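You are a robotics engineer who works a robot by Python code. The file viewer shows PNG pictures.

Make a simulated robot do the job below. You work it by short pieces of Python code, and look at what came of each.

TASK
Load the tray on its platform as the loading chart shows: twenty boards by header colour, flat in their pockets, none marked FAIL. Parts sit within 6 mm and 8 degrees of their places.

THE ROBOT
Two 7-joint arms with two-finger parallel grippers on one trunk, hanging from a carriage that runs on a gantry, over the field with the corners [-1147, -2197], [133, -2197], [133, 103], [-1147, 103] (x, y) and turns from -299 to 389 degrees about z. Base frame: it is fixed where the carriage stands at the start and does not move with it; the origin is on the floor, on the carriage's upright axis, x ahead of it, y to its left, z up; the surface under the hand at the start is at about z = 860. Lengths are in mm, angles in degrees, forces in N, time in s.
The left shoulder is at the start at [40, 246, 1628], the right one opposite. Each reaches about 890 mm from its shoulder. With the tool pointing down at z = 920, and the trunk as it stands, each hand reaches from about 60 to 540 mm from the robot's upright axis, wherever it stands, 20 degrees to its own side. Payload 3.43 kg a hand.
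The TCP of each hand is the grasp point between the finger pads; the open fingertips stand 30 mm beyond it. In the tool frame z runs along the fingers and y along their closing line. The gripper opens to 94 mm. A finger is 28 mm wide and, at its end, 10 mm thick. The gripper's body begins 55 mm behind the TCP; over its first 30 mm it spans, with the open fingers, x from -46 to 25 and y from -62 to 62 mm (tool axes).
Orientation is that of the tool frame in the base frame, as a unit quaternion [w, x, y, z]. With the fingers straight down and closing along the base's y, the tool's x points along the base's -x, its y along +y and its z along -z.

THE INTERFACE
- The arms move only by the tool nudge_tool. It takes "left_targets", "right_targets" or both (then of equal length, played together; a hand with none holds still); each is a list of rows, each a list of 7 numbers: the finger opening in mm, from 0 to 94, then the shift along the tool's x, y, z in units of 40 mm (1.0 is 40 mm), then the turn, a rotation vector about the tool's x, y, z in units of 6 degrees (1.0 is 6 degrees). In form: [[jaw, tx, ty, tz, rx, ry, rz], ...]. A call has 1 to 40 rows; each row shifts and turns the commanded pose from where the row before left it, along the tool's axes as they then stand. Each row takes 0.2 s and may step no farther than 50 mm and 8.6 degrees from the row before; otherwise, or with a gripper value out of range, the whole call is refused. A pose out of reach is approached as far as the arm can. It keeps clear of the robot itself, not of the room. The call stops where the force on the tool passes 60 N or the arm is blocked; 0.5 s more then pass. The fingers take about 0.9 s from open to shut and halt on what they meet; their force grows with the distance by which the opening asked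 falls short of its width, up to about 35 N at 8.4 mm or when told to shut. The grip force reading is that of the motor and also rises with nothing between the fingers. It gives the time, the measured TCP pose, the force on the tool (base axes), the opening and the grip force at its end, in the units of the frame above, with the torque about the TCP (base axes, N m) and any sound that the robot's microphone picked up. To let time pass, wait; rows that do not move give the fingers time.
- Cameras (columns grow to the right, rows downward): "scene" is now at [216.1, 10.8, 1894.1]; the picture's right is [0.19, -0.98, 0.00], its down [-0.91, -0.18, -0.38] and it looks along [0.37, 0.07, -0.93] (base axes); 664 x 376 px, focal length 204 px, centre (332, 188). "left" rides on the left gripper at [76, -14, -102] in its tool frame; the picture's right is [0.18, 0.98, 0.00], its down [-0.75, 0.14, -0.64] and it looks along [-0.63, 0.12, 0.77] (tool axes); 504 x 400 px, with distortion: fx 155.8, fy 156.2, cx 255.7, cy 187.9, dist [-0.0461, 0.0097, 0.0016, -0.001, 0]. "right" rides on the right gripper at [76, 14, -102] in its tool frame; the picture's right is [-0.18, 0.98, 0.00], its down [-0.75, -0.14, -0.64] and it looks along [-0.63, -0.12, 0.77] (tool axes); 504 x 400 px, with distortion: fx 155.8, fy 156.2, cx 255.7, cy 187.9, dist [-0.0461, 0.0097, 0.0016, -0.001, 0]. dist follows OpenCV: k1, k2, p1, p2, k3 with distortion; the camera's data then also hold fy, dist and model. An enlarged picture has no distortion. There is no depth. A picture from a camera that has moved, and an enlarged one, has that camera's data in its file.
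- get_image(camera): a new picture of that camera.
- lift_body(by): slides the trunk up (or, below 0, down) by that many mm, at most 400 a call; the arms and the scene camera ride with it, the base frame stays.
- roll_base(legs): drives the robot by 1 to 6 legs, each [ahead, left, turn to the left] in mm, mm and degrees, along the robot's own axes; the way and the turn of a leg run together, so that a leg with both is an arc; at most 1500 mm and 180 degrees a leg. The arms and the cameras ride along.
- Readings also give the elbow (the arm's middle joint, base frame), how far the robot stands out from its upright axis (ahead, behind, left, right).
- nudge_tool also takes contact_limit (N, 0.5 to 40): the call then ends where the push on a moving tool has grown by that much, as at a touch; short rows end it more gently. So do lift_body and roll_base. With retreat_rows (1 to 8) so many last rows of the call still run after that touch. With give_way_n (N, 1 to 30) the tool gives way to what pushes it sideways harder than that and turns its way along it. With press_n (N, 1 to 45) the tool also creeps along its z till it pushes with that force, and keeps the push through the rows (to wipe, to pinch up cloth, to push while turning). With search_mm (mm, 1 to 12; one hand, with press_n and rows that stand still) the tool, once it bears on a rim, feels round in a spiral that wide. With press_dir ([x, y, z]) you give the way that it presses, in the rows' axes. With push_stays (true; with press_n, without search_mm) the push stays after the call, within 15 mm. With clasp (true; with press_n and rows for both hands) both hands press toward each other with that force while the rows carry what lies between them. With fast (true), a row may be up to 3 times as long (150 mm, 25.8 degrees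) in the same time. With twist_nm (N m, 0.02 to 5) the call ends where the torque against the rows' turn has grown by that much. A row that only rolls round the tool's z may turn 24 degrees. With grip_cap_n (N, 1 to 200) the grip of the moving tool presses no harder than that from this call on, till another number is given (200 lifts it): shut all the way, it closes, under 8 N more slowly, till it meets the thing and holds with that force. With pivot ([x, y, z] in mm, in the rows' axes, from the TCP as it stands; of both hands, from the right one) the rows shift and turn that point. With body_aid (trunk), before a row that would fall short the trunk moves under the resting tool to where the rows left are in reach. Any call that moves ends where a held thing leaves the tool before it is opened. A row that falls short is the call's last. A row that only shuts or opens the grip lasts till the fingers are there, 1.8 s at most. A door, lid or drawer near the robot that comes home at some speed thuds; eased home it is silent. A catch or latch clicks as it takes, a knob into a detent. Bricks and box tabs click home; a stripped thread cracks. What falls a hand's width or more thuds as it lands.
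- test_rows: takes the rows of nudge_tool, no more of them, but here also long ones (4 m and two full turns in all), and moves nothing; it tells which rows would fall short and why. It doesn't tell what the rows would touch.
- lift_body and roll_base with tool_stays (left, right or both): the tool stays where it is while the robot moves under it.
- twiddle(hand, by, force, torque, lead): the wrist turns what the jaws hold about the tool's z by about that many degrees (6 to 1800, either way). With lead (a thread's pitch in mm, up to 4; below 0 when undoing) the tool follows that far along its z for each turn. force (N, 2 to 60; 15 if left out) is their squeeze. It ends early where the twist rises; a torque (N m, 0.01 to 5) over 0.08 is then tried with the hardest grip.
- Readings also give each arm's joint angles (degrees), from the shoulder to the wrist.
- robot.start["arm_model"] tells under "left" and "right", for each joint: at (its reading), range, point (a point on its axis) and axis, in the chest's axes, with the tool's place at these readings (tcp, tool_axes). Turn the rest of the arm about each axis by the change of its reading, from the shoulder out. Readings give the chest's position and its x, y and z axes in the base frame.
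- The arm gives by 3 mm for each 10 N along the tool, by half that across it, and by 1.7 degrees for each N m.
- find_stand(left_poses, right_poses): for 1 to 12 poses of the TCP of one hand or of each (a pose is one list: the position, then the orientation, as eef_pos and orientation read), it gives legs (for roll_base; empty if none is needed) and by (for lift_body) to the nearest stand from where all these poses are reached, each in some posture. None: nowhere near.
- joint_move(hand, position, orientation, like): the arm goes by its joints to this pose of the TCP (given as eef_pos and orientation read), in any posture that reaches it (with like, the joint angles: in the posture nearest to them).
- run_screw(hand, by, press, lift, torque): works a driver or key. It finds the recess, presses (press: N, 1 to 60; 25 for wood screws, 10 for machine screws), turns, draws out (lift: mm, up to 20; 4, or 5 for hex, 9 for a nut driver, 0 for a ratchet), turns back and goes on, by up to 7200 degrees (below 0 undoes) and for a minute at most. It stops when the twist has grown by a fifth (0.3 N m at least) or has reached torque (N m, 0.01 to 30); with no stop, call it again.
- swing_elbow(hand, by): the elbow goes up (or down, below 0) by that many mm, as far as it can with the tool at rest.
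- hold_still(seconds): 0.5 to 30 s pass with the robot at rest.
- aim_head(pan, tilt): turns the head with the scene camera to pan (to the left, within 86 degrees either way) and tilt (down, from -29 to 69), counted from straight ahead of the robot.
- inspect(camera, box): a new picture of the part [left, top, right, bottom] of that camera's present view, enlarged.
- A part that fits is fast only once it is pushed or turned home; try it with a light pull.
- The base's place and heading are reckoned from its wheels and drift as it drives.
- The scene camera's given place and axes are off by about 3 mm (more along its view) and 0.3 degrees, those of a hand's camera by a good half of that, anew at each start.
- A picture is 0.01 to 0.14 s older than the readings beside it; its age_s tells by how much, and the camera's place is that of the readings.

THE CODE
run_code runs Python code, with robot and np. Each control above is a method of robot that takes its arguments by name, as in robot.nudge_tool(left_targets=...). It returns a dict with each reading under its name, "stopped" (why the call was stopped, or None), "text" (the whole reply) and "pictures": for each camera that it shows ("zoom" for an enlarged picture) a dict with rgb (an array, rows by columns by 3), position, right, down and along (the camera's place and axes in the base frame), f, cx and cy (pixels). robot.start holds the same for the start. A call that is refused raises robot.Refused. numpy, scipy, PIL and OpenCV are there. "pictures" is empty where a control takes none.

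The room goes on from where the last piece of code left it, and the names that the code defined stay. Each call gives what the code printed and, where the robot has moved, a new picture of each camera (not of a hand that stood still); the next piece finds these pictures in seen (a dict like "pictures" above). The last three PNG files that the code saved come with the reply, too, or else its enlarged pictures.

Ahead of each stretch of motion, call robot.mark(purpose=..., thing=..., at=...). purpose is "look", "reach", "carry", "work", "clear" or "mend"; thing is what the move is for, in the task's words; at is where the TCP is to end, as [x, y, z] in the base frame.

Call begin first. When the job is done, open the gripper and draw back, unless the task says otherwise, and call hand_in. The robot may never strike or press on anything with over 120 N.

Request:
begin()

```text
The code runs in /workdir/runs/start0.
clock: 0.0
left_eef_pos: [461.4, 271.9, 1137.0]
left_orientation: [0.0, 0.0, 1.0, 0.0]
left_ft_force: [0.3, 0.3, 0.1]
left_torque: [-0.01, 0.0, -0.02]
left_opening: 93.9
left_grip_force: 0.0
left_joint angles: [5.1, 0.7, 2.8, 95.2, 2.3, -100.3, -5.1]
left_elbow: [100.7, 249.6, 1292.6]
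right_eef_pos: [608.3, -182.9, 1176.4]
right_orientation: [0.0, 0.0, 1.0, 0.0]
right_ft_force: [0.1, -0.7, -0.2]
right_torque: [0.0, 0.0, -0.02]
right_opening: 93.9
right_grip_force: 0.1
right_joint angles: [32.6, -3.5, -5.7, 63.2, 1.4, -95.9, 5.3]
right_elbow: [245.7, -223.3, 1363.0]
trunk travel left (down, up): [-781.0, 0.0]
robot x, y, heading: [-1.4, 0.5, 0.1]
stands out: [654.0, 94.0, 334.0, 307.0]
chest position: [-0.7, -0.2, 1627.1]
chest axes: [[1.0, 0.0, 0.0], [0.0, 1.0, 0.0], [0.0, 0.0, 1.0]]
head pan, tilt: [10.9, 67.8]
at 0 s; pictures: scene, right, left
```

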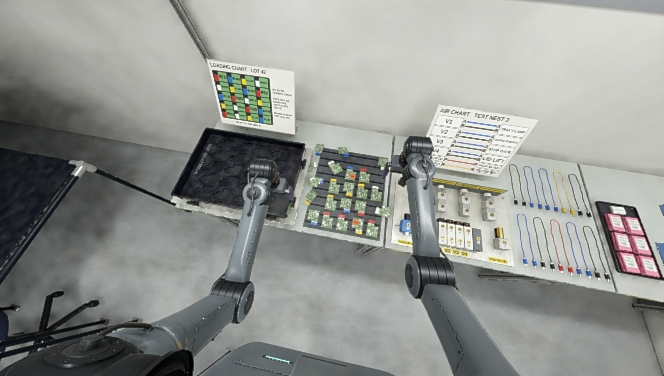

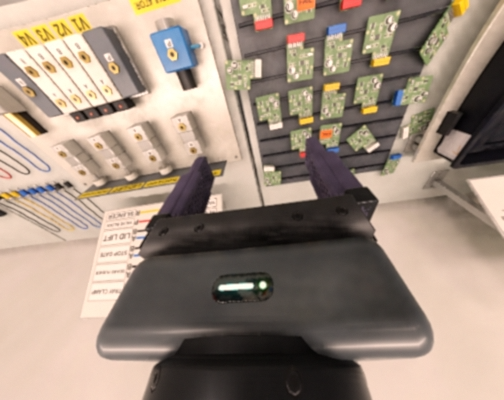

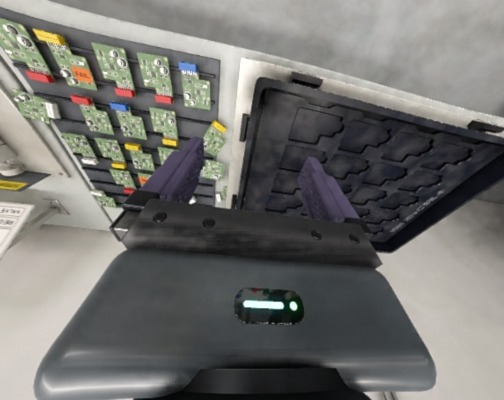

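```python
import numpy as np, cv2
from PIL import Image
print(robot.start.keys())
for k,v in robot.start['pictures'].items():
    print(k,{a:(b if a!='rgb' else b.shape) for a,b in v.items()})
print(robot.start['arm_model'])
def save(p,n): Image.fromarray(np.asarray(p['rgb']).astype('uint8')).save(n)
z1=robot.inspect(camera='scene',box=[200,50,310,145]); 
print(z1['text'])
z2=robot.inspect(camera='scene',box=[295,135,405,245])
z3=robot.inspect(camera='scene',box=[165,115,315,235])
for z in (z1,z2,z3):
    p=z['pictures']['zoom']; print({a:(b if a!='rgb' else b.shape) for a,b in p.items()})
```

```text
dict_keys(['stopped', 'text', 'clock', 'left_eef_pos', 'left_orientation', 'left_ft_force', 'left_torque', 'left_opening', 'left_grip_force', 'left_joint angles', 'left_elbow', 'right_eef_pos', 'right_orientation', 'right_ft_force', 'right_torque', 'right_opening', 'right_grip_force', 'right_joint angles', 'right_elbow', 'trunk travel left (down, up)', 'robot x, y, heading', 'stands out', 'chest position', 'chest axes', 'head pan, tilt', 'pictures', 'arm_model'])
scene {'position': array([ 216.1,   10.8, 1894.1]), 'right': array([ 0.1894, -0.9819,  0.    ]), 'down': array([-0.9092, -0.1754, -0.3775]), 'along': array([ 0.3707,  0.0715, -0.926 ]), 'f': 204.2, 'cx': 332.0, 'cy': 188.0, 'age_s': 0.024, 'rgb': (376, 664, 3)}
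right {'position': array([ 532.1, -168.6, 1278.1]), 'right': array([ 0.1844,  0.9829, -0.    ]), 'down': array([ 0.7528, -0.1412,  0.6429]), 'along': array([ 0.6319, -0.1185, -0.7659]), 'f': 155.8, 'cx': 255.7, 'cy': 187.9, 'fy': 156.2, 'dist': array([-0.0461,  0.0097,  0.0016, -0.001 ,  0.    ]), 'model': 'radial', 'age_s': 0.038, 'rgb': (400, 504, 3)}
left {'position': array([ 384.3,  257.5, 1240.1]), 'right': array([-1.841e-01,  9.829e-01, -5.000e-04]), 'down': array([0.7537, 0.1414, 0.6419]), 'along': array([ 0.6309,  0.1178, -0.7669]), 'f': 155.8, 'cx': 255.7, 'cy': 187.9, 'fy': 156.2, 'dist': array([-0.0461,  0.0097,  0.0016, -0.001 ,  0.    ]), 'model': 'radial', 'age_s': 0.041, 'rgb': (400, 504, 3)}
{'left': {'at': [5.14, 0.67, 2.77, 95.15, 2.35, -100.32, -5.13], 'range': [[-66.0, 170.0], [-23.0, 147.0], [-147.0, 147.0], [2.0, 144.0], [-84.0, 84.0], [-115.0, 115.0], [-172.0, 172.0]], 'point': [[40.0, 173.2, 0.0], [40.0, 246.2, 0.0], [49.1, 247.4, -101.2], [101.5, 251.7, -334.6], [385.2, 265.5, -314.6], [461.8, 272.4, -300.6], [461.8, 272.4, -355.6]], 'axis': [[0.0, -1.0, 0.0], [0.996, 0.0, 0.0896], [-0.0896, -0.0117, 0.9959], [0.0492, -0.9988, -0.0073], [-0.1786, -0.016, 0.9838], [0.0894, -0.996, 0.0], [-0.0001, 0.0, 1.0]], 'slides': [False, False, False, False, False, False, False], 'tcp': [461.8, 272.4, -490.6], 'tool_axes': [[-1.0, 0.0, -0.0001], [0.0, 1.0, 0.0], [0.0001, 0.0, -1.0]]}, 'right': {'at': [32.56, -3.47, -5.68, 63.19, 1.39, -95.92, 5.27], 'range': [[-66.0, 170.0], [-23.0, 147.0], [-147.0, 147.0], [2.0, 144.0], [-84.0, 84.0], [-115.0, 115.0], [-172.0, 172.0]], 'point': [[40.0, -173.2, 0.0], [40.0, -246.2, 0.0], [94.6, -240.0, -85.5], [248.1, -222.6, -268.1], [530.9, -189.6, -270.1], [608.4, -182.5, -262.0], [608.4, -182.5, -317.0]], 'axis': [[0.0, -1.0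, 0.0], [-0.8429, 0.0, -0.5381], [0.5371, 0.0605, -0.8413], [0.1159, -0.9933, 0.0026], [0.1026, 0.0094, -0.9947], [0.0918, -0.9958, 0.0001], [0.0, -0.0001, -1.0]], 'slides': [False, False, False, False, False, False, False], 'tcp': [608.4, -182.5, -452.0], 'tool_axes': [[-1.0, 0.0, 0.0], [0.0, 1.0, -0.0001], [0.0, -0.0001, -1.0]]}}
3.96 times; it has an f, cx and cy of its own
{'position': array([ 216.1,   10.8, 1894.1]), 'right': array([ 0.1894, -0.9819,  0.    ]), 'down': array([-0.9092, -0.1754, -0.3775]), 'along': array([ 0.3707,  0.0715, -0.926 ]), 'f': 808.3, 'cx': 636.8, 'cy': 546.2, 'age_s': 0.024, 'rgb': (376, 664, 3)}
{'position': array([ 216.1,   10.8, 1894.1]), 'right': array([ 0.1894, -0.9819,  0.    ]), 'down': array([-0.9092, -0.1754, -0.3775]), 'along': array([ 0.3707,  0.0715, -0.926 ]), 'f': 698.1, 'cx': 270.5, 'cy': 181.2, 'age_s': 0.024, 'rgb': (376, 664, 3)}
{'position': array([ 216.1,   10.8, 1894.1]), 'right': array([ 0.1894, -0.9819,  0.    ]), 'down': array([-0.9092, -0.1754, -0.3775]), 'along': array([ 0.3707,  0.0715, -0.926 ]), 'f': 639.9, 'cx': 620.3, 'cy': 228.7, 'age_s': 0.024, 'rgb': (376, 664, 3)}
at 0 s; pictures: 002_zoom.png, 003_zoom.png, 004_zoom.png
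```

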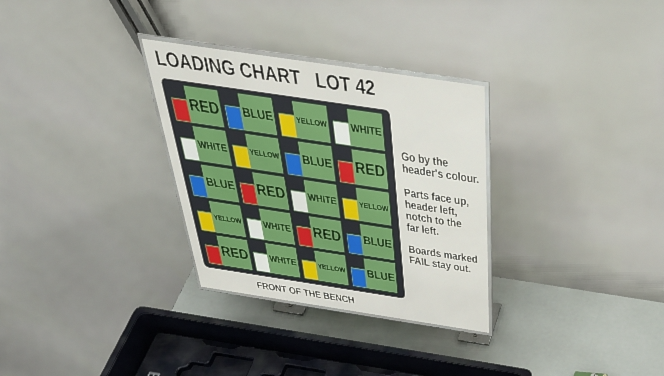

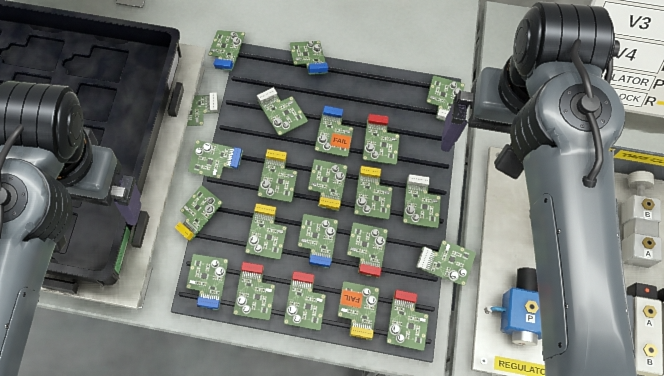

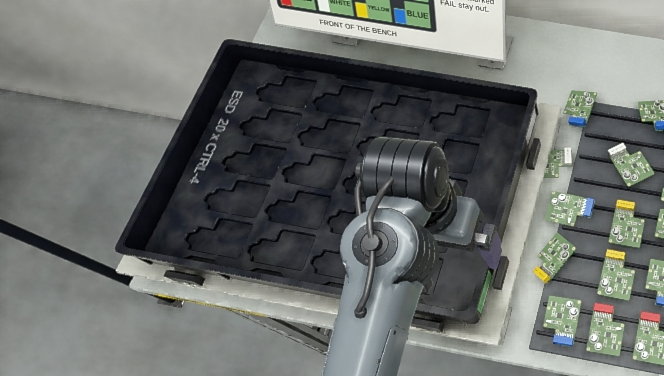

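```python
def zoom(cam,box,name=None,scale=1):
    z=robot.inspect(camera=cam,box=list(box)); p=z['pictures']['zoom']
    if name:
        im=Image.fromarray(np.asarray(p['rgb']).astype('uint8'))
        if scale!=1: im=im.resize((int(im.width*scale),int(im.height*scale)),Image.LANCZOS)
        im.save(name)
    return p
a=zoom('scene',[290,140,400,202],'a.png',2)
b=zoom('scene',[290,185,400,247],'b.png',2)
c=zoom('scene',[200,62,310,124],'c.png',2)
print(a['f'],b['f'])
```

```text
1232.8 1232.8
at 0 s; pictures: a.png, b.png, c.png
```

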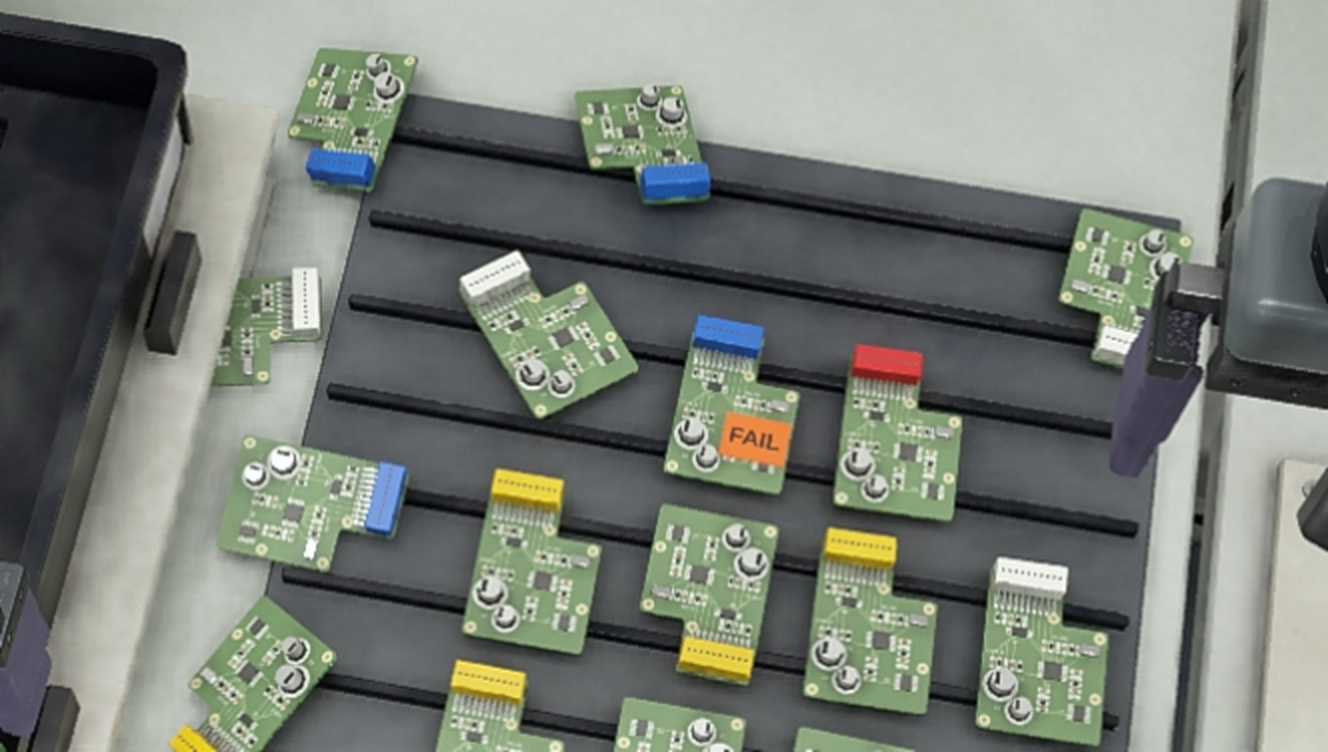

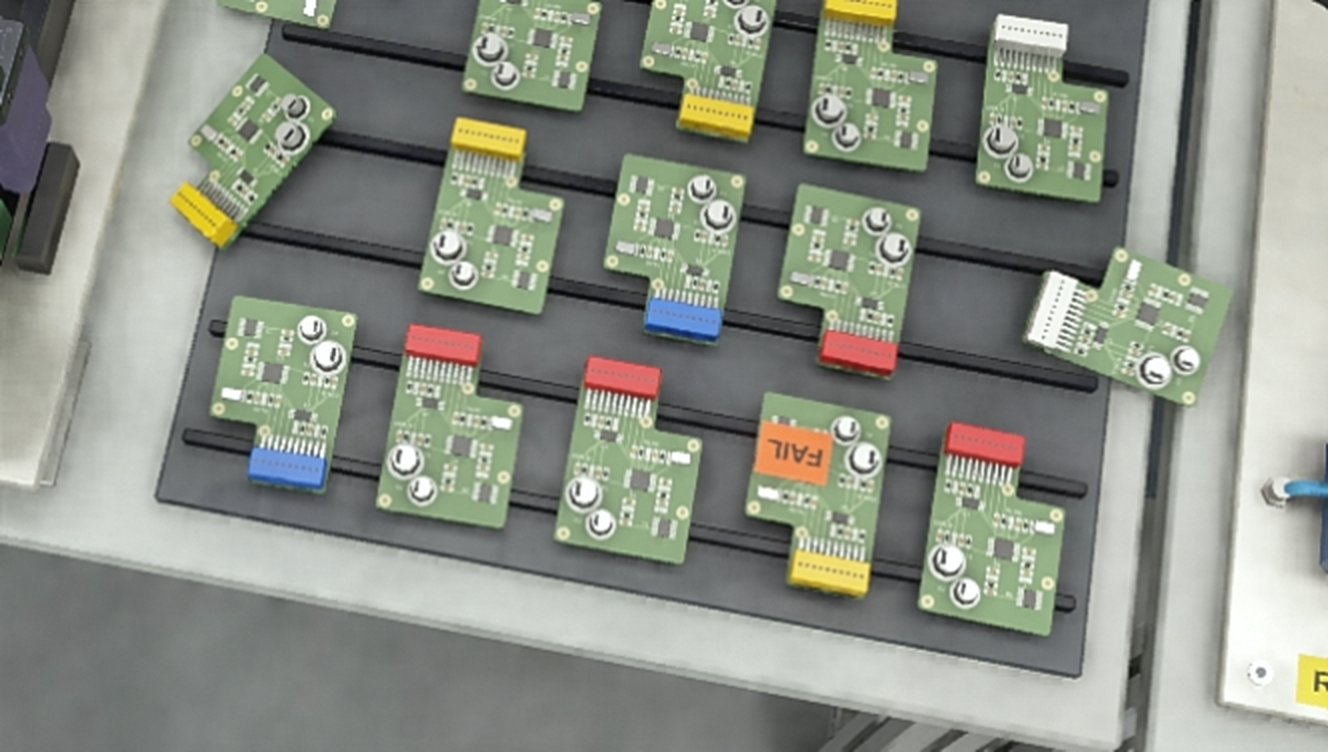

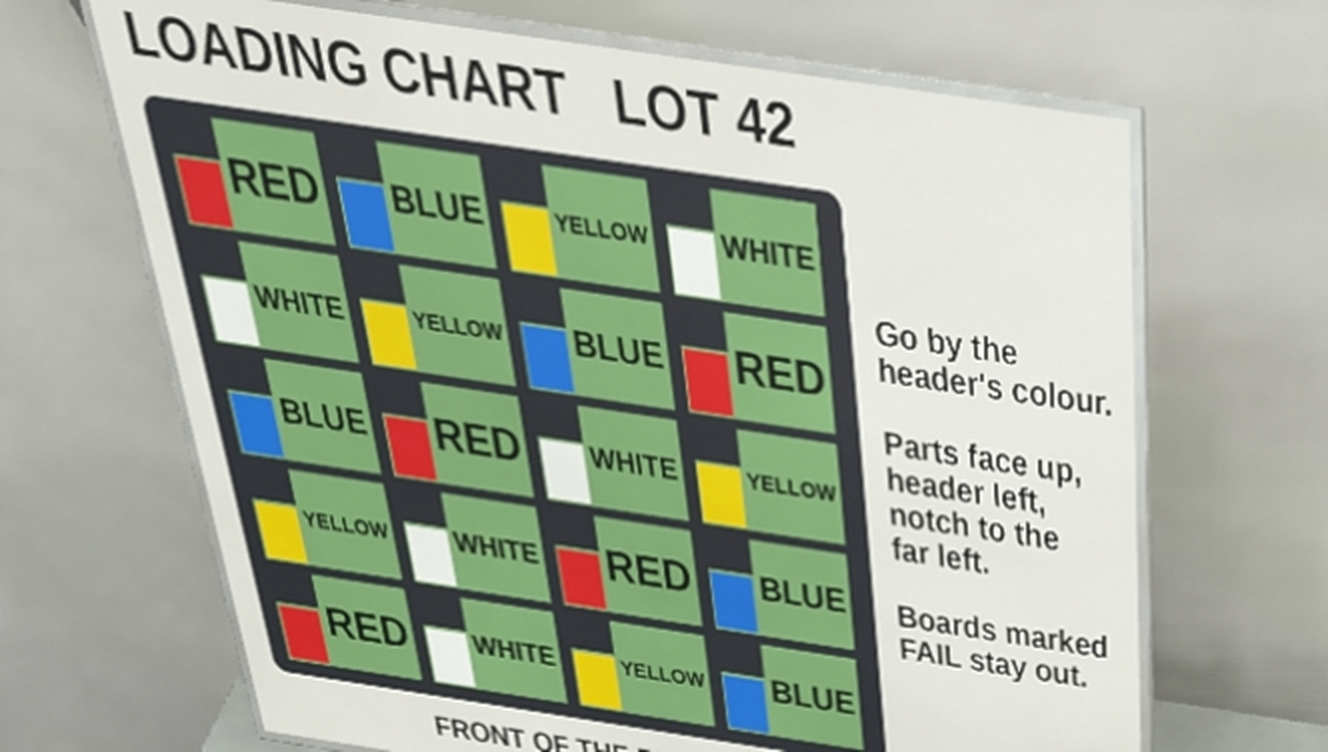

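```python
def P(p): return {k:(np.array(v,dtype=float) if k in('position','right','down','along') else v) for k,v in p.items()}
def proj(p,X):
    X=np.asarray(X,float); d=X-p['position']
    x=d@p['right'];y=d@p['down'];z=d@p['along']
    x=x/z;y=y/z
    if p.get('dist') is not None:
        k1,k2,p1,p2,k3=p['dist']; r2=x*x+y*y; s=1+k1*r2+k2*r2*r2+k3*r2**3
        x,y=x*s+2*p1*x*y+p2*(r2+2*x*x), y*s+p1*(r2+2*y*y)+2*p2*x*y
    return np.stack([p['cx']+p['f']*x,p['cy']+p.get('fy',p['f'])*y],-1)
def ray(p,uv):
    uv=np.asarray(uv,float)
    x=(uv[...,0]-p['cx'])/p['f'];y=(uv[...,1]-p['cy'])/p.get('fy',p['f'])
    if p.get('dist') is not None:
        K=np.eye(3); q=cv2.undistortPoints(np.stack([x,y],-1).reshape(-1,1,2),K,np.array(p['dist'],float)).reshape(uv.shape); x,y=q[...,0],q[...,1]
    d=x[...,None]*p['right']+y[...,None]*p['down']+p['along']
    return d/np.linalg.norm(d,axis=-1,keepdims=True)
def onz(p,uv,z):
    d=ray(p,uv); t=(z-p['position'][2])/d[...,2]
    return p['position']+t[...,None]*d
def tri(obs):
    A=np.zeros((3,3));b=np.zeros(3)
    for p,uv in obs:
        d=ray(p,np.array(uv,float)); M=np.eye(3)-np.outer(d,d); A+=M;b+=M@p['position']
    X=np.linalg.solve(A,b)
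    res=[np.linalg.norm(np.cross(X-p['position'],ray(p,np.array(uv,float)))) for p,uv in obs]
    return X,np.round(res,2)
l1=zoom('left',[0,10,240,220],'l1.png',2)
r1=zoom('right',[220,0,480,200],'r1.png',2)
l2=zoom('left',[225,50,504,260],'l2.png',2)
for p in (l1,r1,l2): print({a:(b if a!='rgb' else b.shape) for a,b in p.items()})
```

```text
{'position': array([ 384.3,  257.5, 1240.1]), 'right': array([-1.841e-01,  9.829e-01, -5.000e-04]), 'down': array([0.7537, 0.1414, 0.6419]), 'along': array([ 0.6309,  0.1178, -0.7669]), 'f': 278.2, 'cx': 504.9, 'cy': 336.8, 'age_s': 0.041, 'rgb': (396, 504, 3)}
{'position': array([ 532.1, -168.6, 1278.1]), 'right': array([ 0.1844,  0.9829, -0.    ]), 'down': array([ 0.7528, -0.1412,  0.6429]), 'along': array([ 0.6319, -0.1185, -0.7659]), 'f': 284.4, 'cx': 68.2, 'cy': 368.8, 'age_s': 0.038, 'rgb': (396, 504, 3)}
{'position': array([ 384.3,  257.5, 1240.1]), 'right': array([-1.841e-01,  9.829e-01, -5.000e-04]), 'down': array([0.7537, 0.1414, 0.6419]), 'along': array([ 0.6309,  0.1178, -0.7669]), 'f': 266.0, 'cx': 54.0, 'cy': 257.6, 'age_s': 0.041, 'rgb': (396, 504, 3)}
at 0 s; pictures: l1.png, r1.png, l2.png
```

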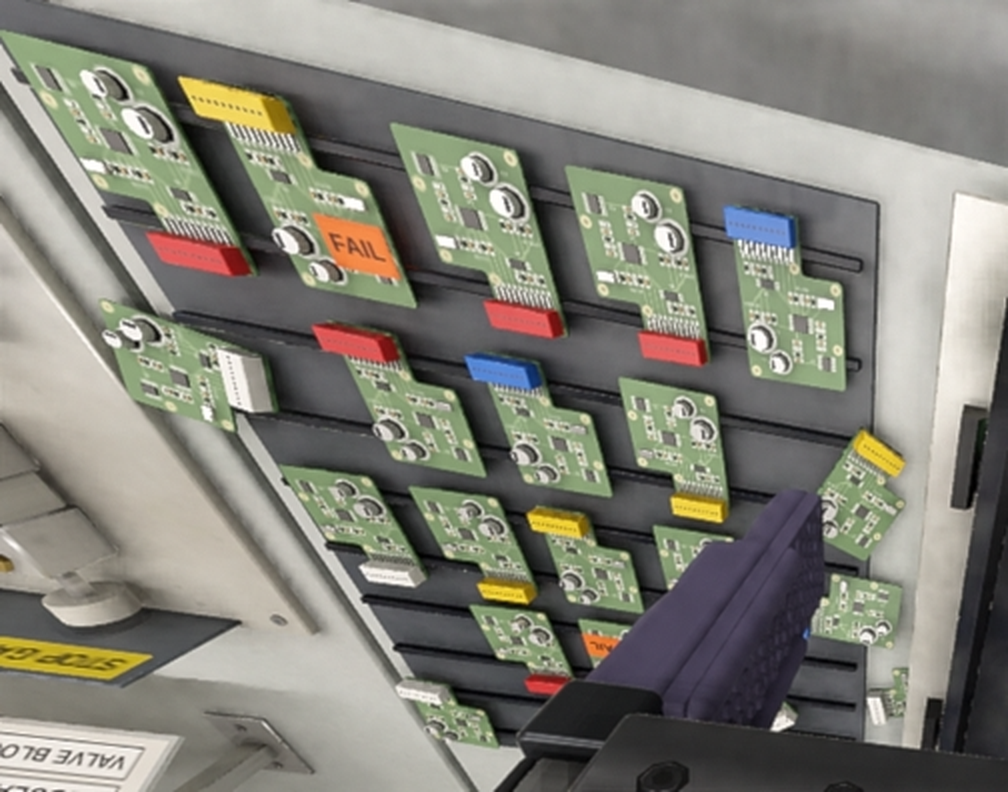

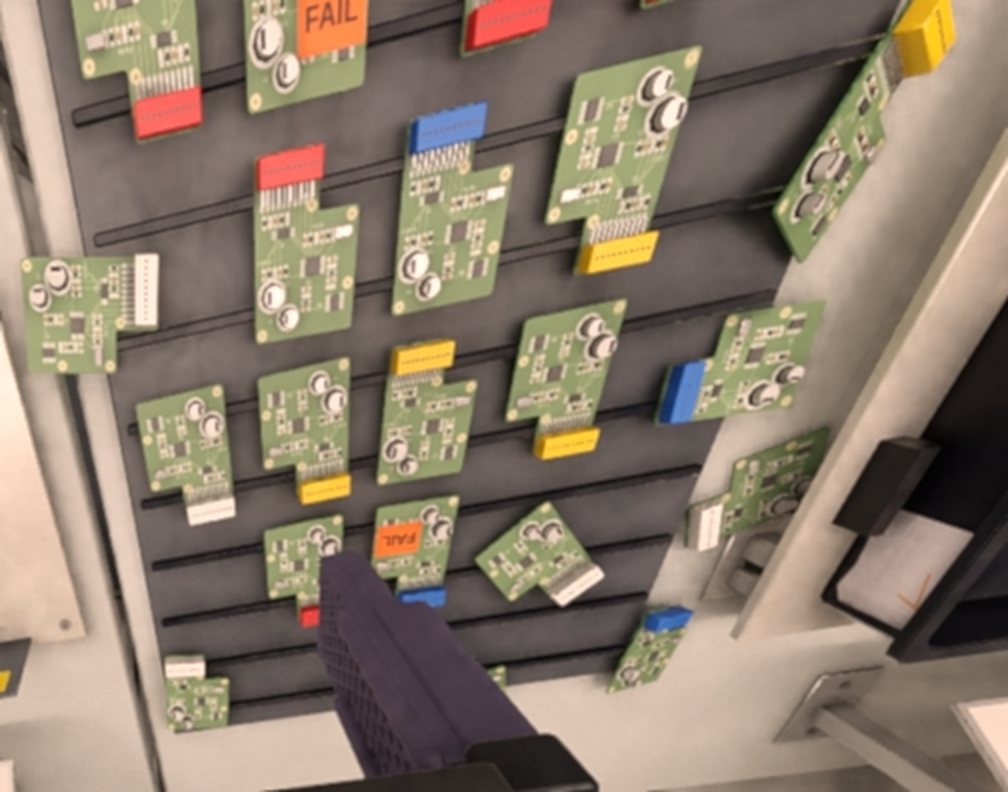

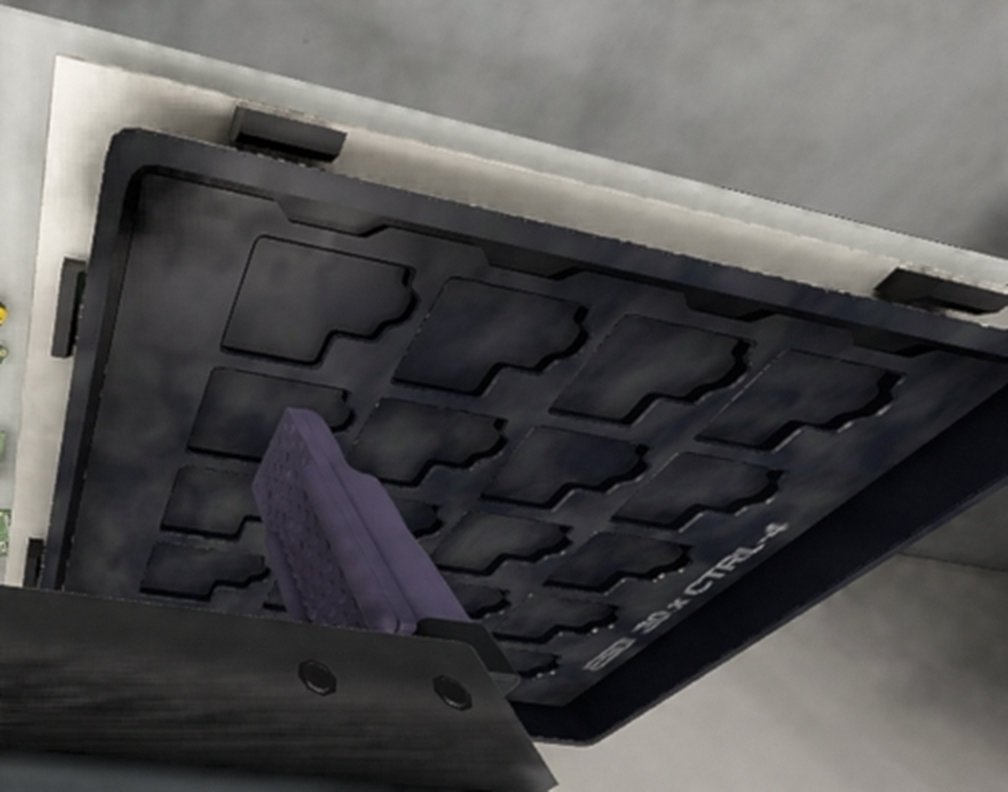

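```python
import time,os
def base_cam(cam):
    return robot.get_image(camera=cam)['pictures'][cam]
def tiles_for(cam,pts,mag=5.0,base=None):
    base=base or base_cam(cam)
    H,W=base['rgb'].shape[:2]
    uv=proj(base,pts); d=(pts-base['position'])@base['along']
    ok=(d>10)&(uv[:,0]>=0)&(uv[:,0]<W)&(uv[:,1]>=0)&(uv[:,1]<H)
    uv=uv[ok]
    tw,th=W/mag,H/mag
    out=[]; rem=uv.copy()
    x0,y0=uv.min(0);x1,y1=uv.max(0)
    nx=max(1,int(np.ceil((x1-x0)/(tw*0.85))));ny=max(1,int(np.ceil((y1-y0)/(th*0.85))))
    for i in range(nx):
        for j in range(ny):
            cx=x0+(i+.5)*(x1-x0)/nx; cy=y0+(j+.5)*(y1-y0)/ny
            l=int(np.clip(cx-tw/2,0,W-tw));t=int(np.clip(cy-th/2,0,H-th))
            box=[l,t,int(l+tw),int(t+th)]
            if not np.any((uv[:,0]>=box[0])&(uv[:,0]<=box[2])&(uv[:,1]>=box[1])&(uv[:,1]<=box[3])): continue
            out.append(robot.inspect(camera=cam,box=box)['pictures']['zoom'])
    return out
def sample(tiles,X,interp=cv2.INTER_LINEAR):
    sh=X.shape[:-1]; X2=X.reshape(sh[0],-1,3)
    best=np.full(X2.shape[:2],-1e9); img=np.zeros(X2.shape[:2]+(3,),np.float32)
    for p in tiles:
        uv=proj(p,X2).astype(np.float32); H,W=p['rgb'].shape[:2]
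        m=np.minimum(np.minimum(uv[...,0],W-1-uv[...,0]),np.minimum(uv[...,1],H-1-uv[...,1]))
        m=np.where((X2-p['position'])@p['along']>5,m,-1)
        sel=(m>best)&(m>=0)
        if not sel.any(): continue
        r=cv2.remap(np.ascontiguousarray(p['rgb']).astype(np.float32),uv[...,0]-0.5,uv[...,1]-0.5,interp)
        img[sel]=r[sel];best[sel]=m[sel]
    return img.reshape(sh+(3,))
def grid(x0,x1,y0,y1,z,res):
    # picture: up = +x, right = -y
    xs=x1-(np.arange(int(round((x1-x0)/res)))+.5)*res; ys=y1-(np.arange(int(round((y1-y0)/res)))+.5)*res
    X,Y=np.meshgrid(xs,ys,indexing='ij'); return np.stack([X,Y,np.full_like(X,z)],-1)
def ortho(tiles,x0,x1,y0,y1,z,res=0.4,step=None,gain=1.0,gamma=1.0):
    im=sample(tiles,grid(x0,x1,y0,y1,z,res))
    im=np.clip(255*(np.clip(im*gain,0,255)/255)**gamma,0,255).astype('uint8').copy()
    if step:
        for x in np.arange(np.ceil(x0/step)*step,x1,step):
            r=int((x1-x)/res); cv2.line(im,(0,r),(12,r),(255,0,255),1); cv2.putText(im,'%d'%x,(14,r+4),0,0.4,(255,0,255),1)
            for y in np.arange(np.ceil(y0/step)*step,y1,step):
                c=int((y1-y)/res); cv2.drawMarker(im,(c,r),(255,0,255),0,5,1)
        for y in np.arange(np.ceil(y0/step)*step,y1,step):
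            c=int((y1-y)/res); cv2.putText(im,'%d'%y,(c-10,14),0,0.4,(255,0,255),1)
    return im
def sv(im,n): Image.fromarray(im).save(n)
G=grid(380,900,-220,200,865,10).reshape(-1,3)
t0=time.time()
T0={c:tiles_for(c,G,m) for c,m in(('scene',6),('right',4),('left',4))}
print({c:len(t) for c,t in T0.items()},time.time()-t0)
for c in T0: sv(ortho(T0[c],400,900,-220,200,870,0.45,50),c+'_o.png')
```

```text
{'scene': 2, 'right': 9, 'left': 9} 17.198474884033203
at 0 s; pictures: scene_o.png, right_o.png, left_o.png
```

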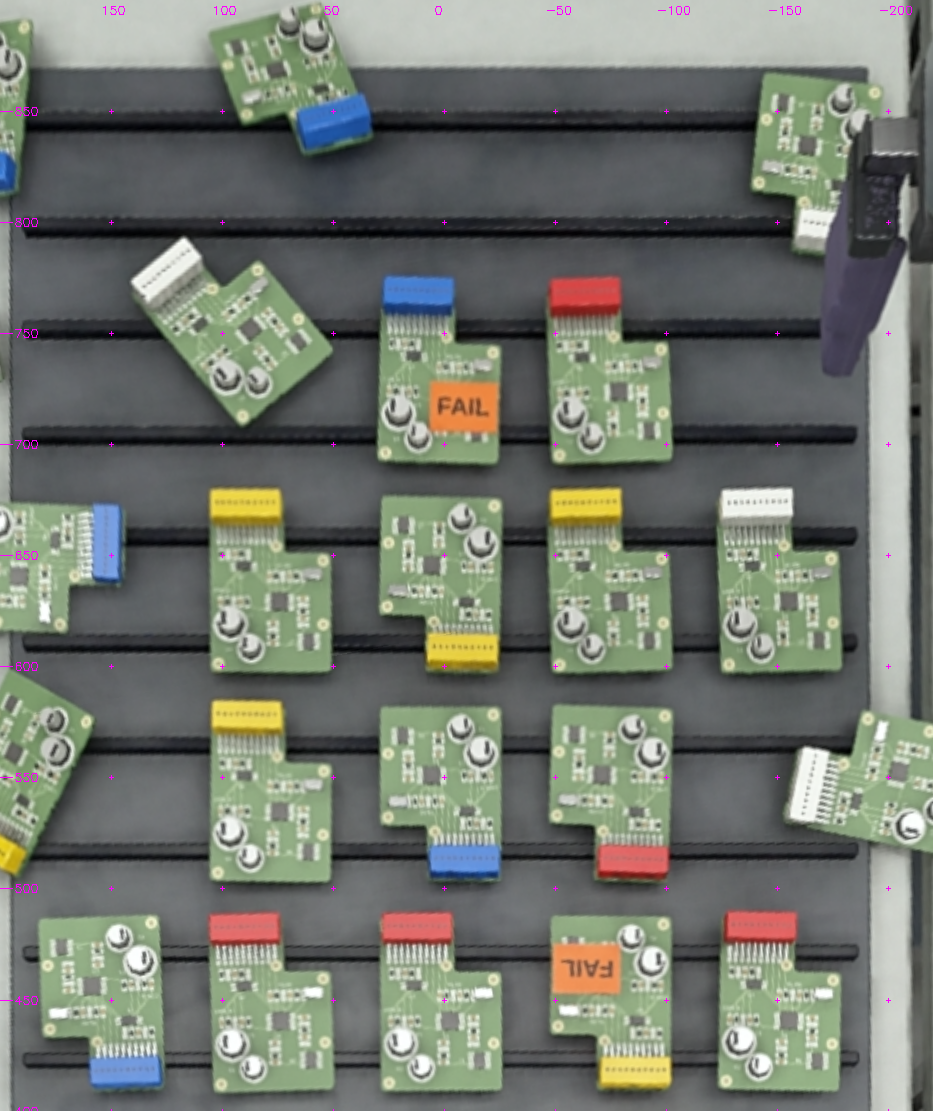

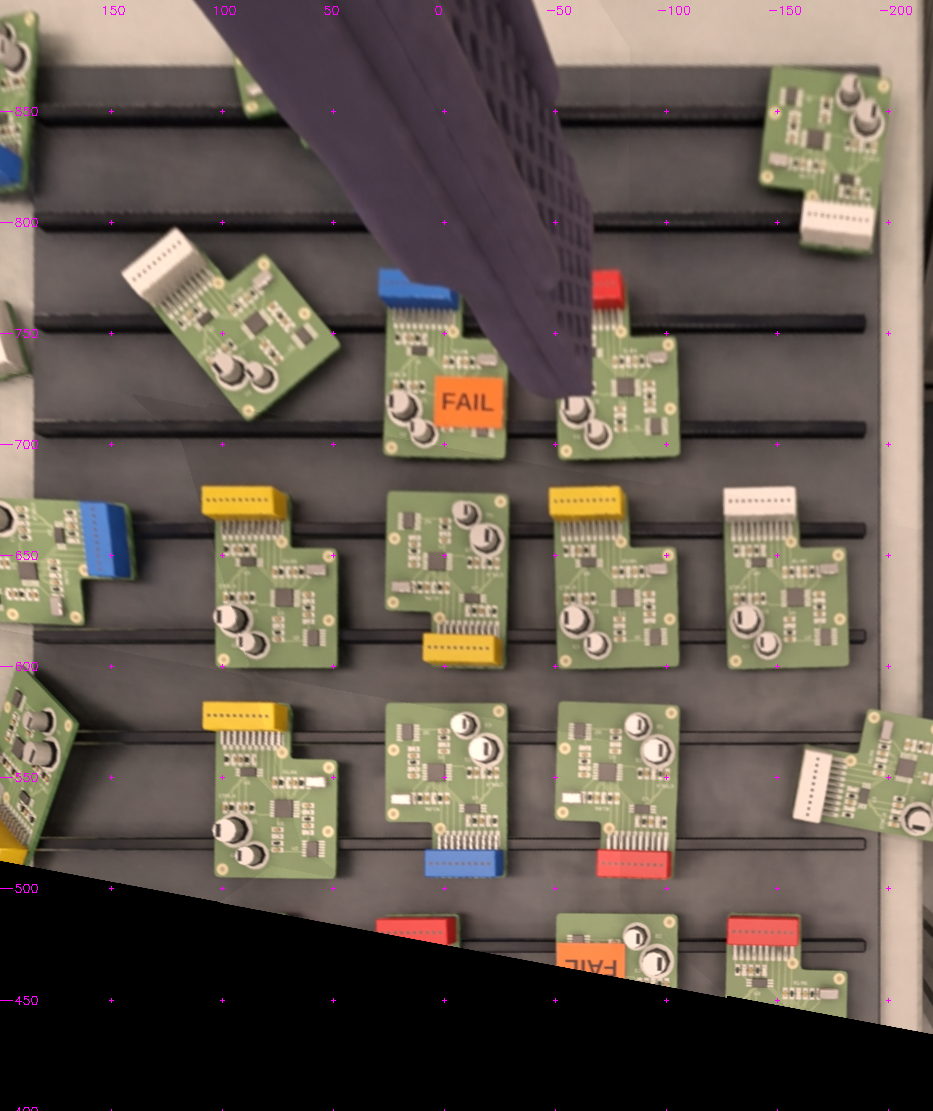

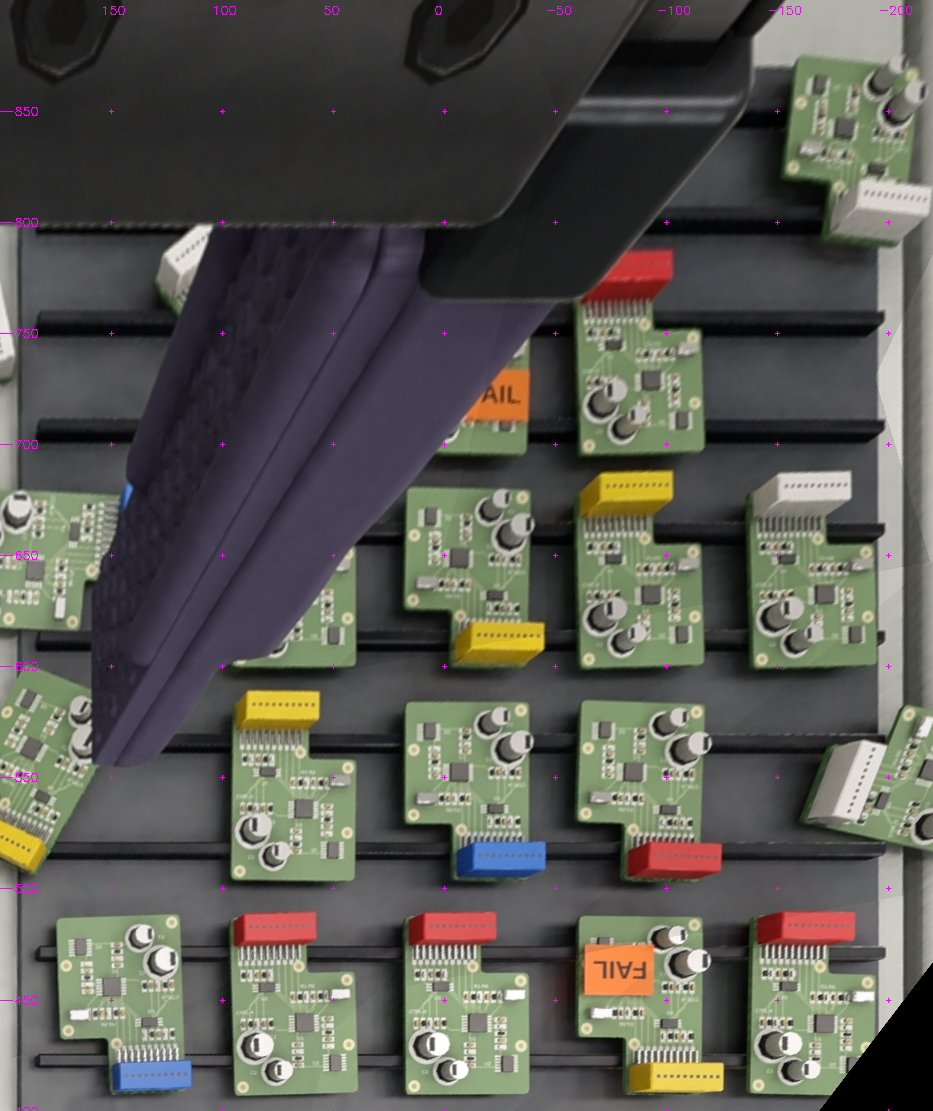

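```python
G2=grid(380,900,200,780,920,10).reshape(-1,3)
T0t={c:tiles_for(c,G2,m) for c,m in(('scene',6),('left',3.5))}
G3=grid(480,920,150,330,870,10).reshape(-1,3)
T0['right']+=tiles_for('right',G3,6)
T0['scene']+=T0t['scene']; T0['left']+=T0t['left']
for c in ('scene','left'): sv(ortho(T0[c],380,900,200,780,915,0.5,50,gain=1.5,gamma=0.7),c+'_t.png')
sv(ortho(T0['right'],480,920,130,380,868,0.4,50),'right_t.png')
```

```text
at 0 s; pictures: scene_t.png, left_t.png, right_t.png
```

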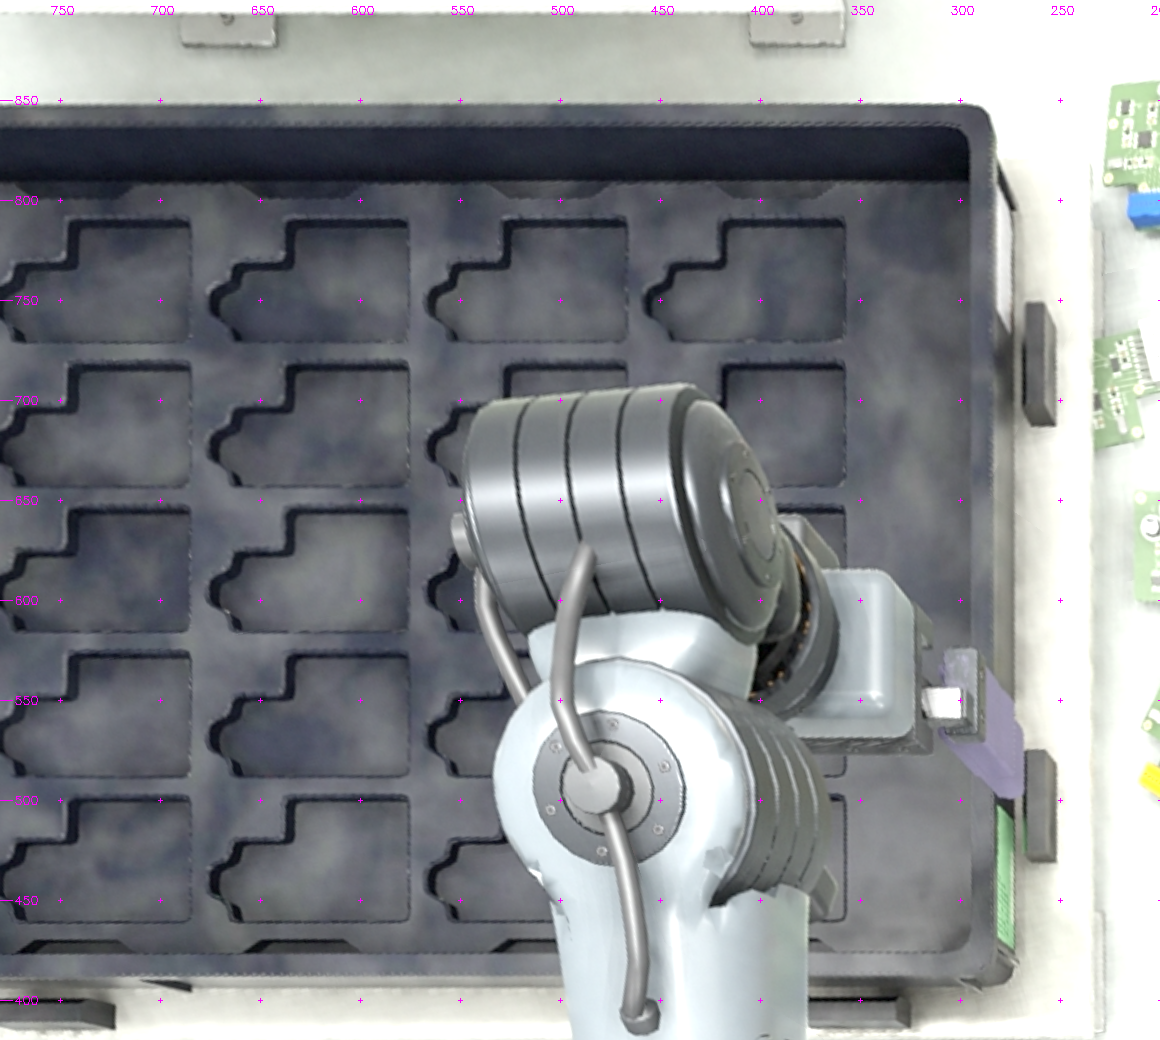

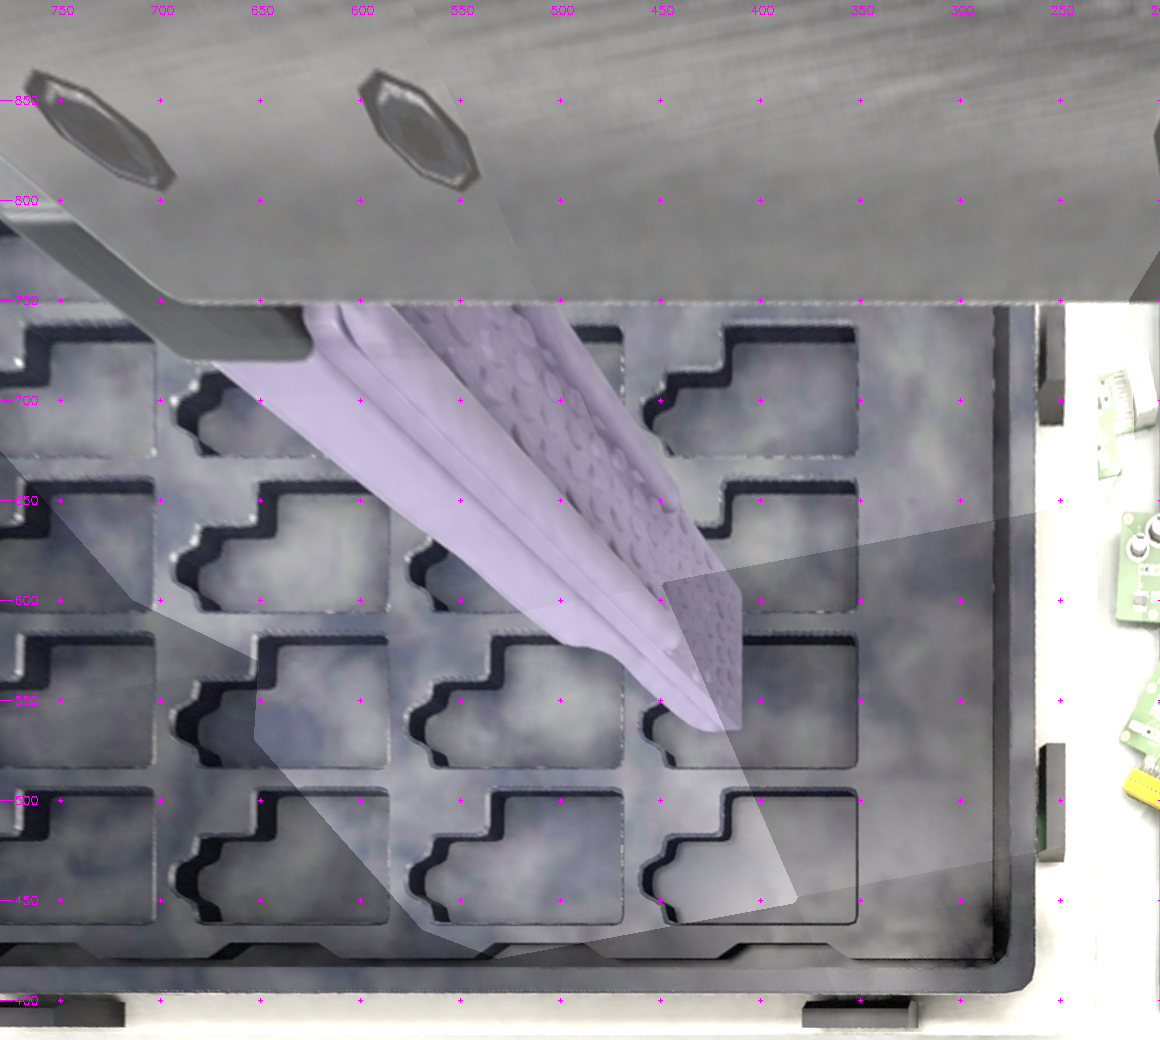

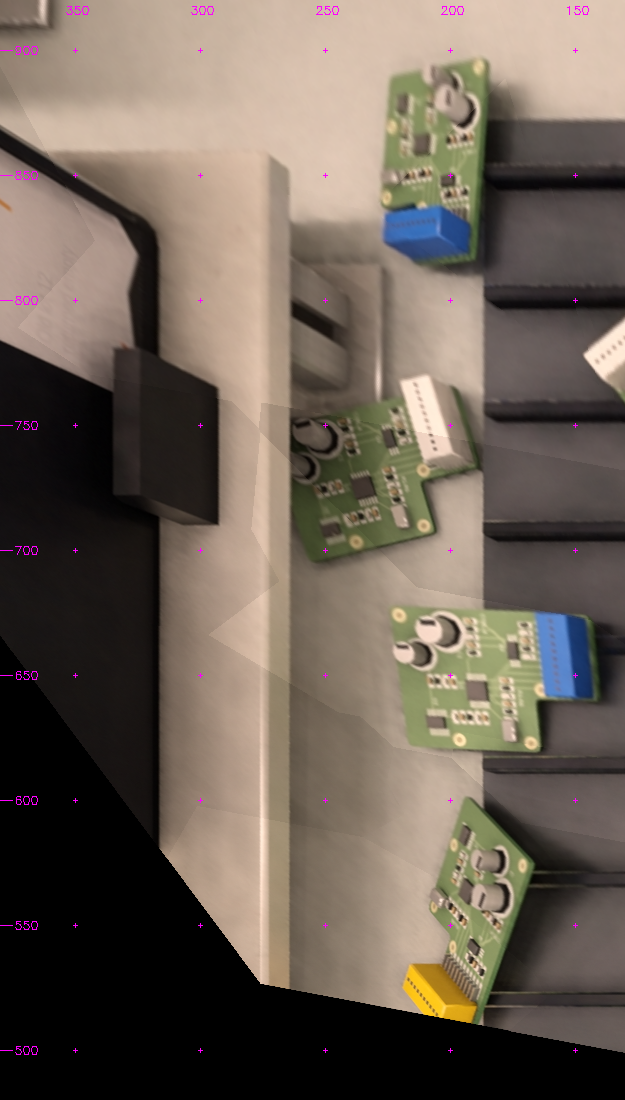

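```python
def frame_grid(R,t,u0,u1,v0,v1,res,w=0):
    us=u1-(np.arange(int(round((u1-u0)/res)))+.5)*res; vs=v1-(np.arange(int(round((v1-v0)/res)))+.5)*res
    U,V=np.meshgrid(us,vs,indexing='ij'); L=np.stack([U,V,np.full_like(U,w)],-1)
    return L@R.T+t
def Rz(a):
    a=np.radians(a);return np.array([[np.cos(a),-np.sin(a),0],[np.sin(a),np.cos(a),0],[0,0,1]])
def zoom_at(cam,pts,base=None,margin=4,minmag=None):
    base=base or base_cam(cam); H,W=base['rgb'].shape[:2]
    uv=proj(base,np.asarray(pts,float)); lo=uv.min(0)-margin; hi=uv.max(0)+margin
    c=(lo+hi)/2; s=max((hi-lo)[0]/W,(hi-lo)[1]/H,1/6.2)
    lo=np.array([c[0]-s*W/2,c[1]-s*H/2]);hi=np.array([c[0]+s*W/2,c[1]+s*H/2])
    box=[int(max(0,lo[0])),int(max(0,lo[1])),int(min(W,hi[0]+1)),int(min(H,hi[1]+1))]
    return robot.inspect(camera=cam,box=box)['pictures']['zoom']
def corners(R,t,a=45,b=32): return np.array([[su*a,sv_*b,w] for su in(-1,1) for sv_ in(-1,1) for w in (0,12)])@R.T+t
B0={c:base_cam(c) for c in('scene','left','right')}
ims=[]
for cam,t,a in (('right',[544,-77,877],180),('left',[448,73,877],0),('left',[448,150,877],180)):
    R=Rz(a);t=np.array(t,float)
    p=zoom_at(cam,corners(R,t),B0[cam])
    im=sample([p],frame_grid(R,t,-46,46,-34,34,0.125),cv2.INTER_CUBIC).clip(0,255).astype('uint8').copy()
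    for u in range(-40,41,10):
        for v in range(-30,31,10): cv2.drawMarker(im,(int((34-v)/.125),int((46-u)/.125)),(255,0,255),0,7,1)
    ims.append(im)
sv(np.hstack(ims),'a.png')
```

```text
at 0 s; pictures: a.png
```

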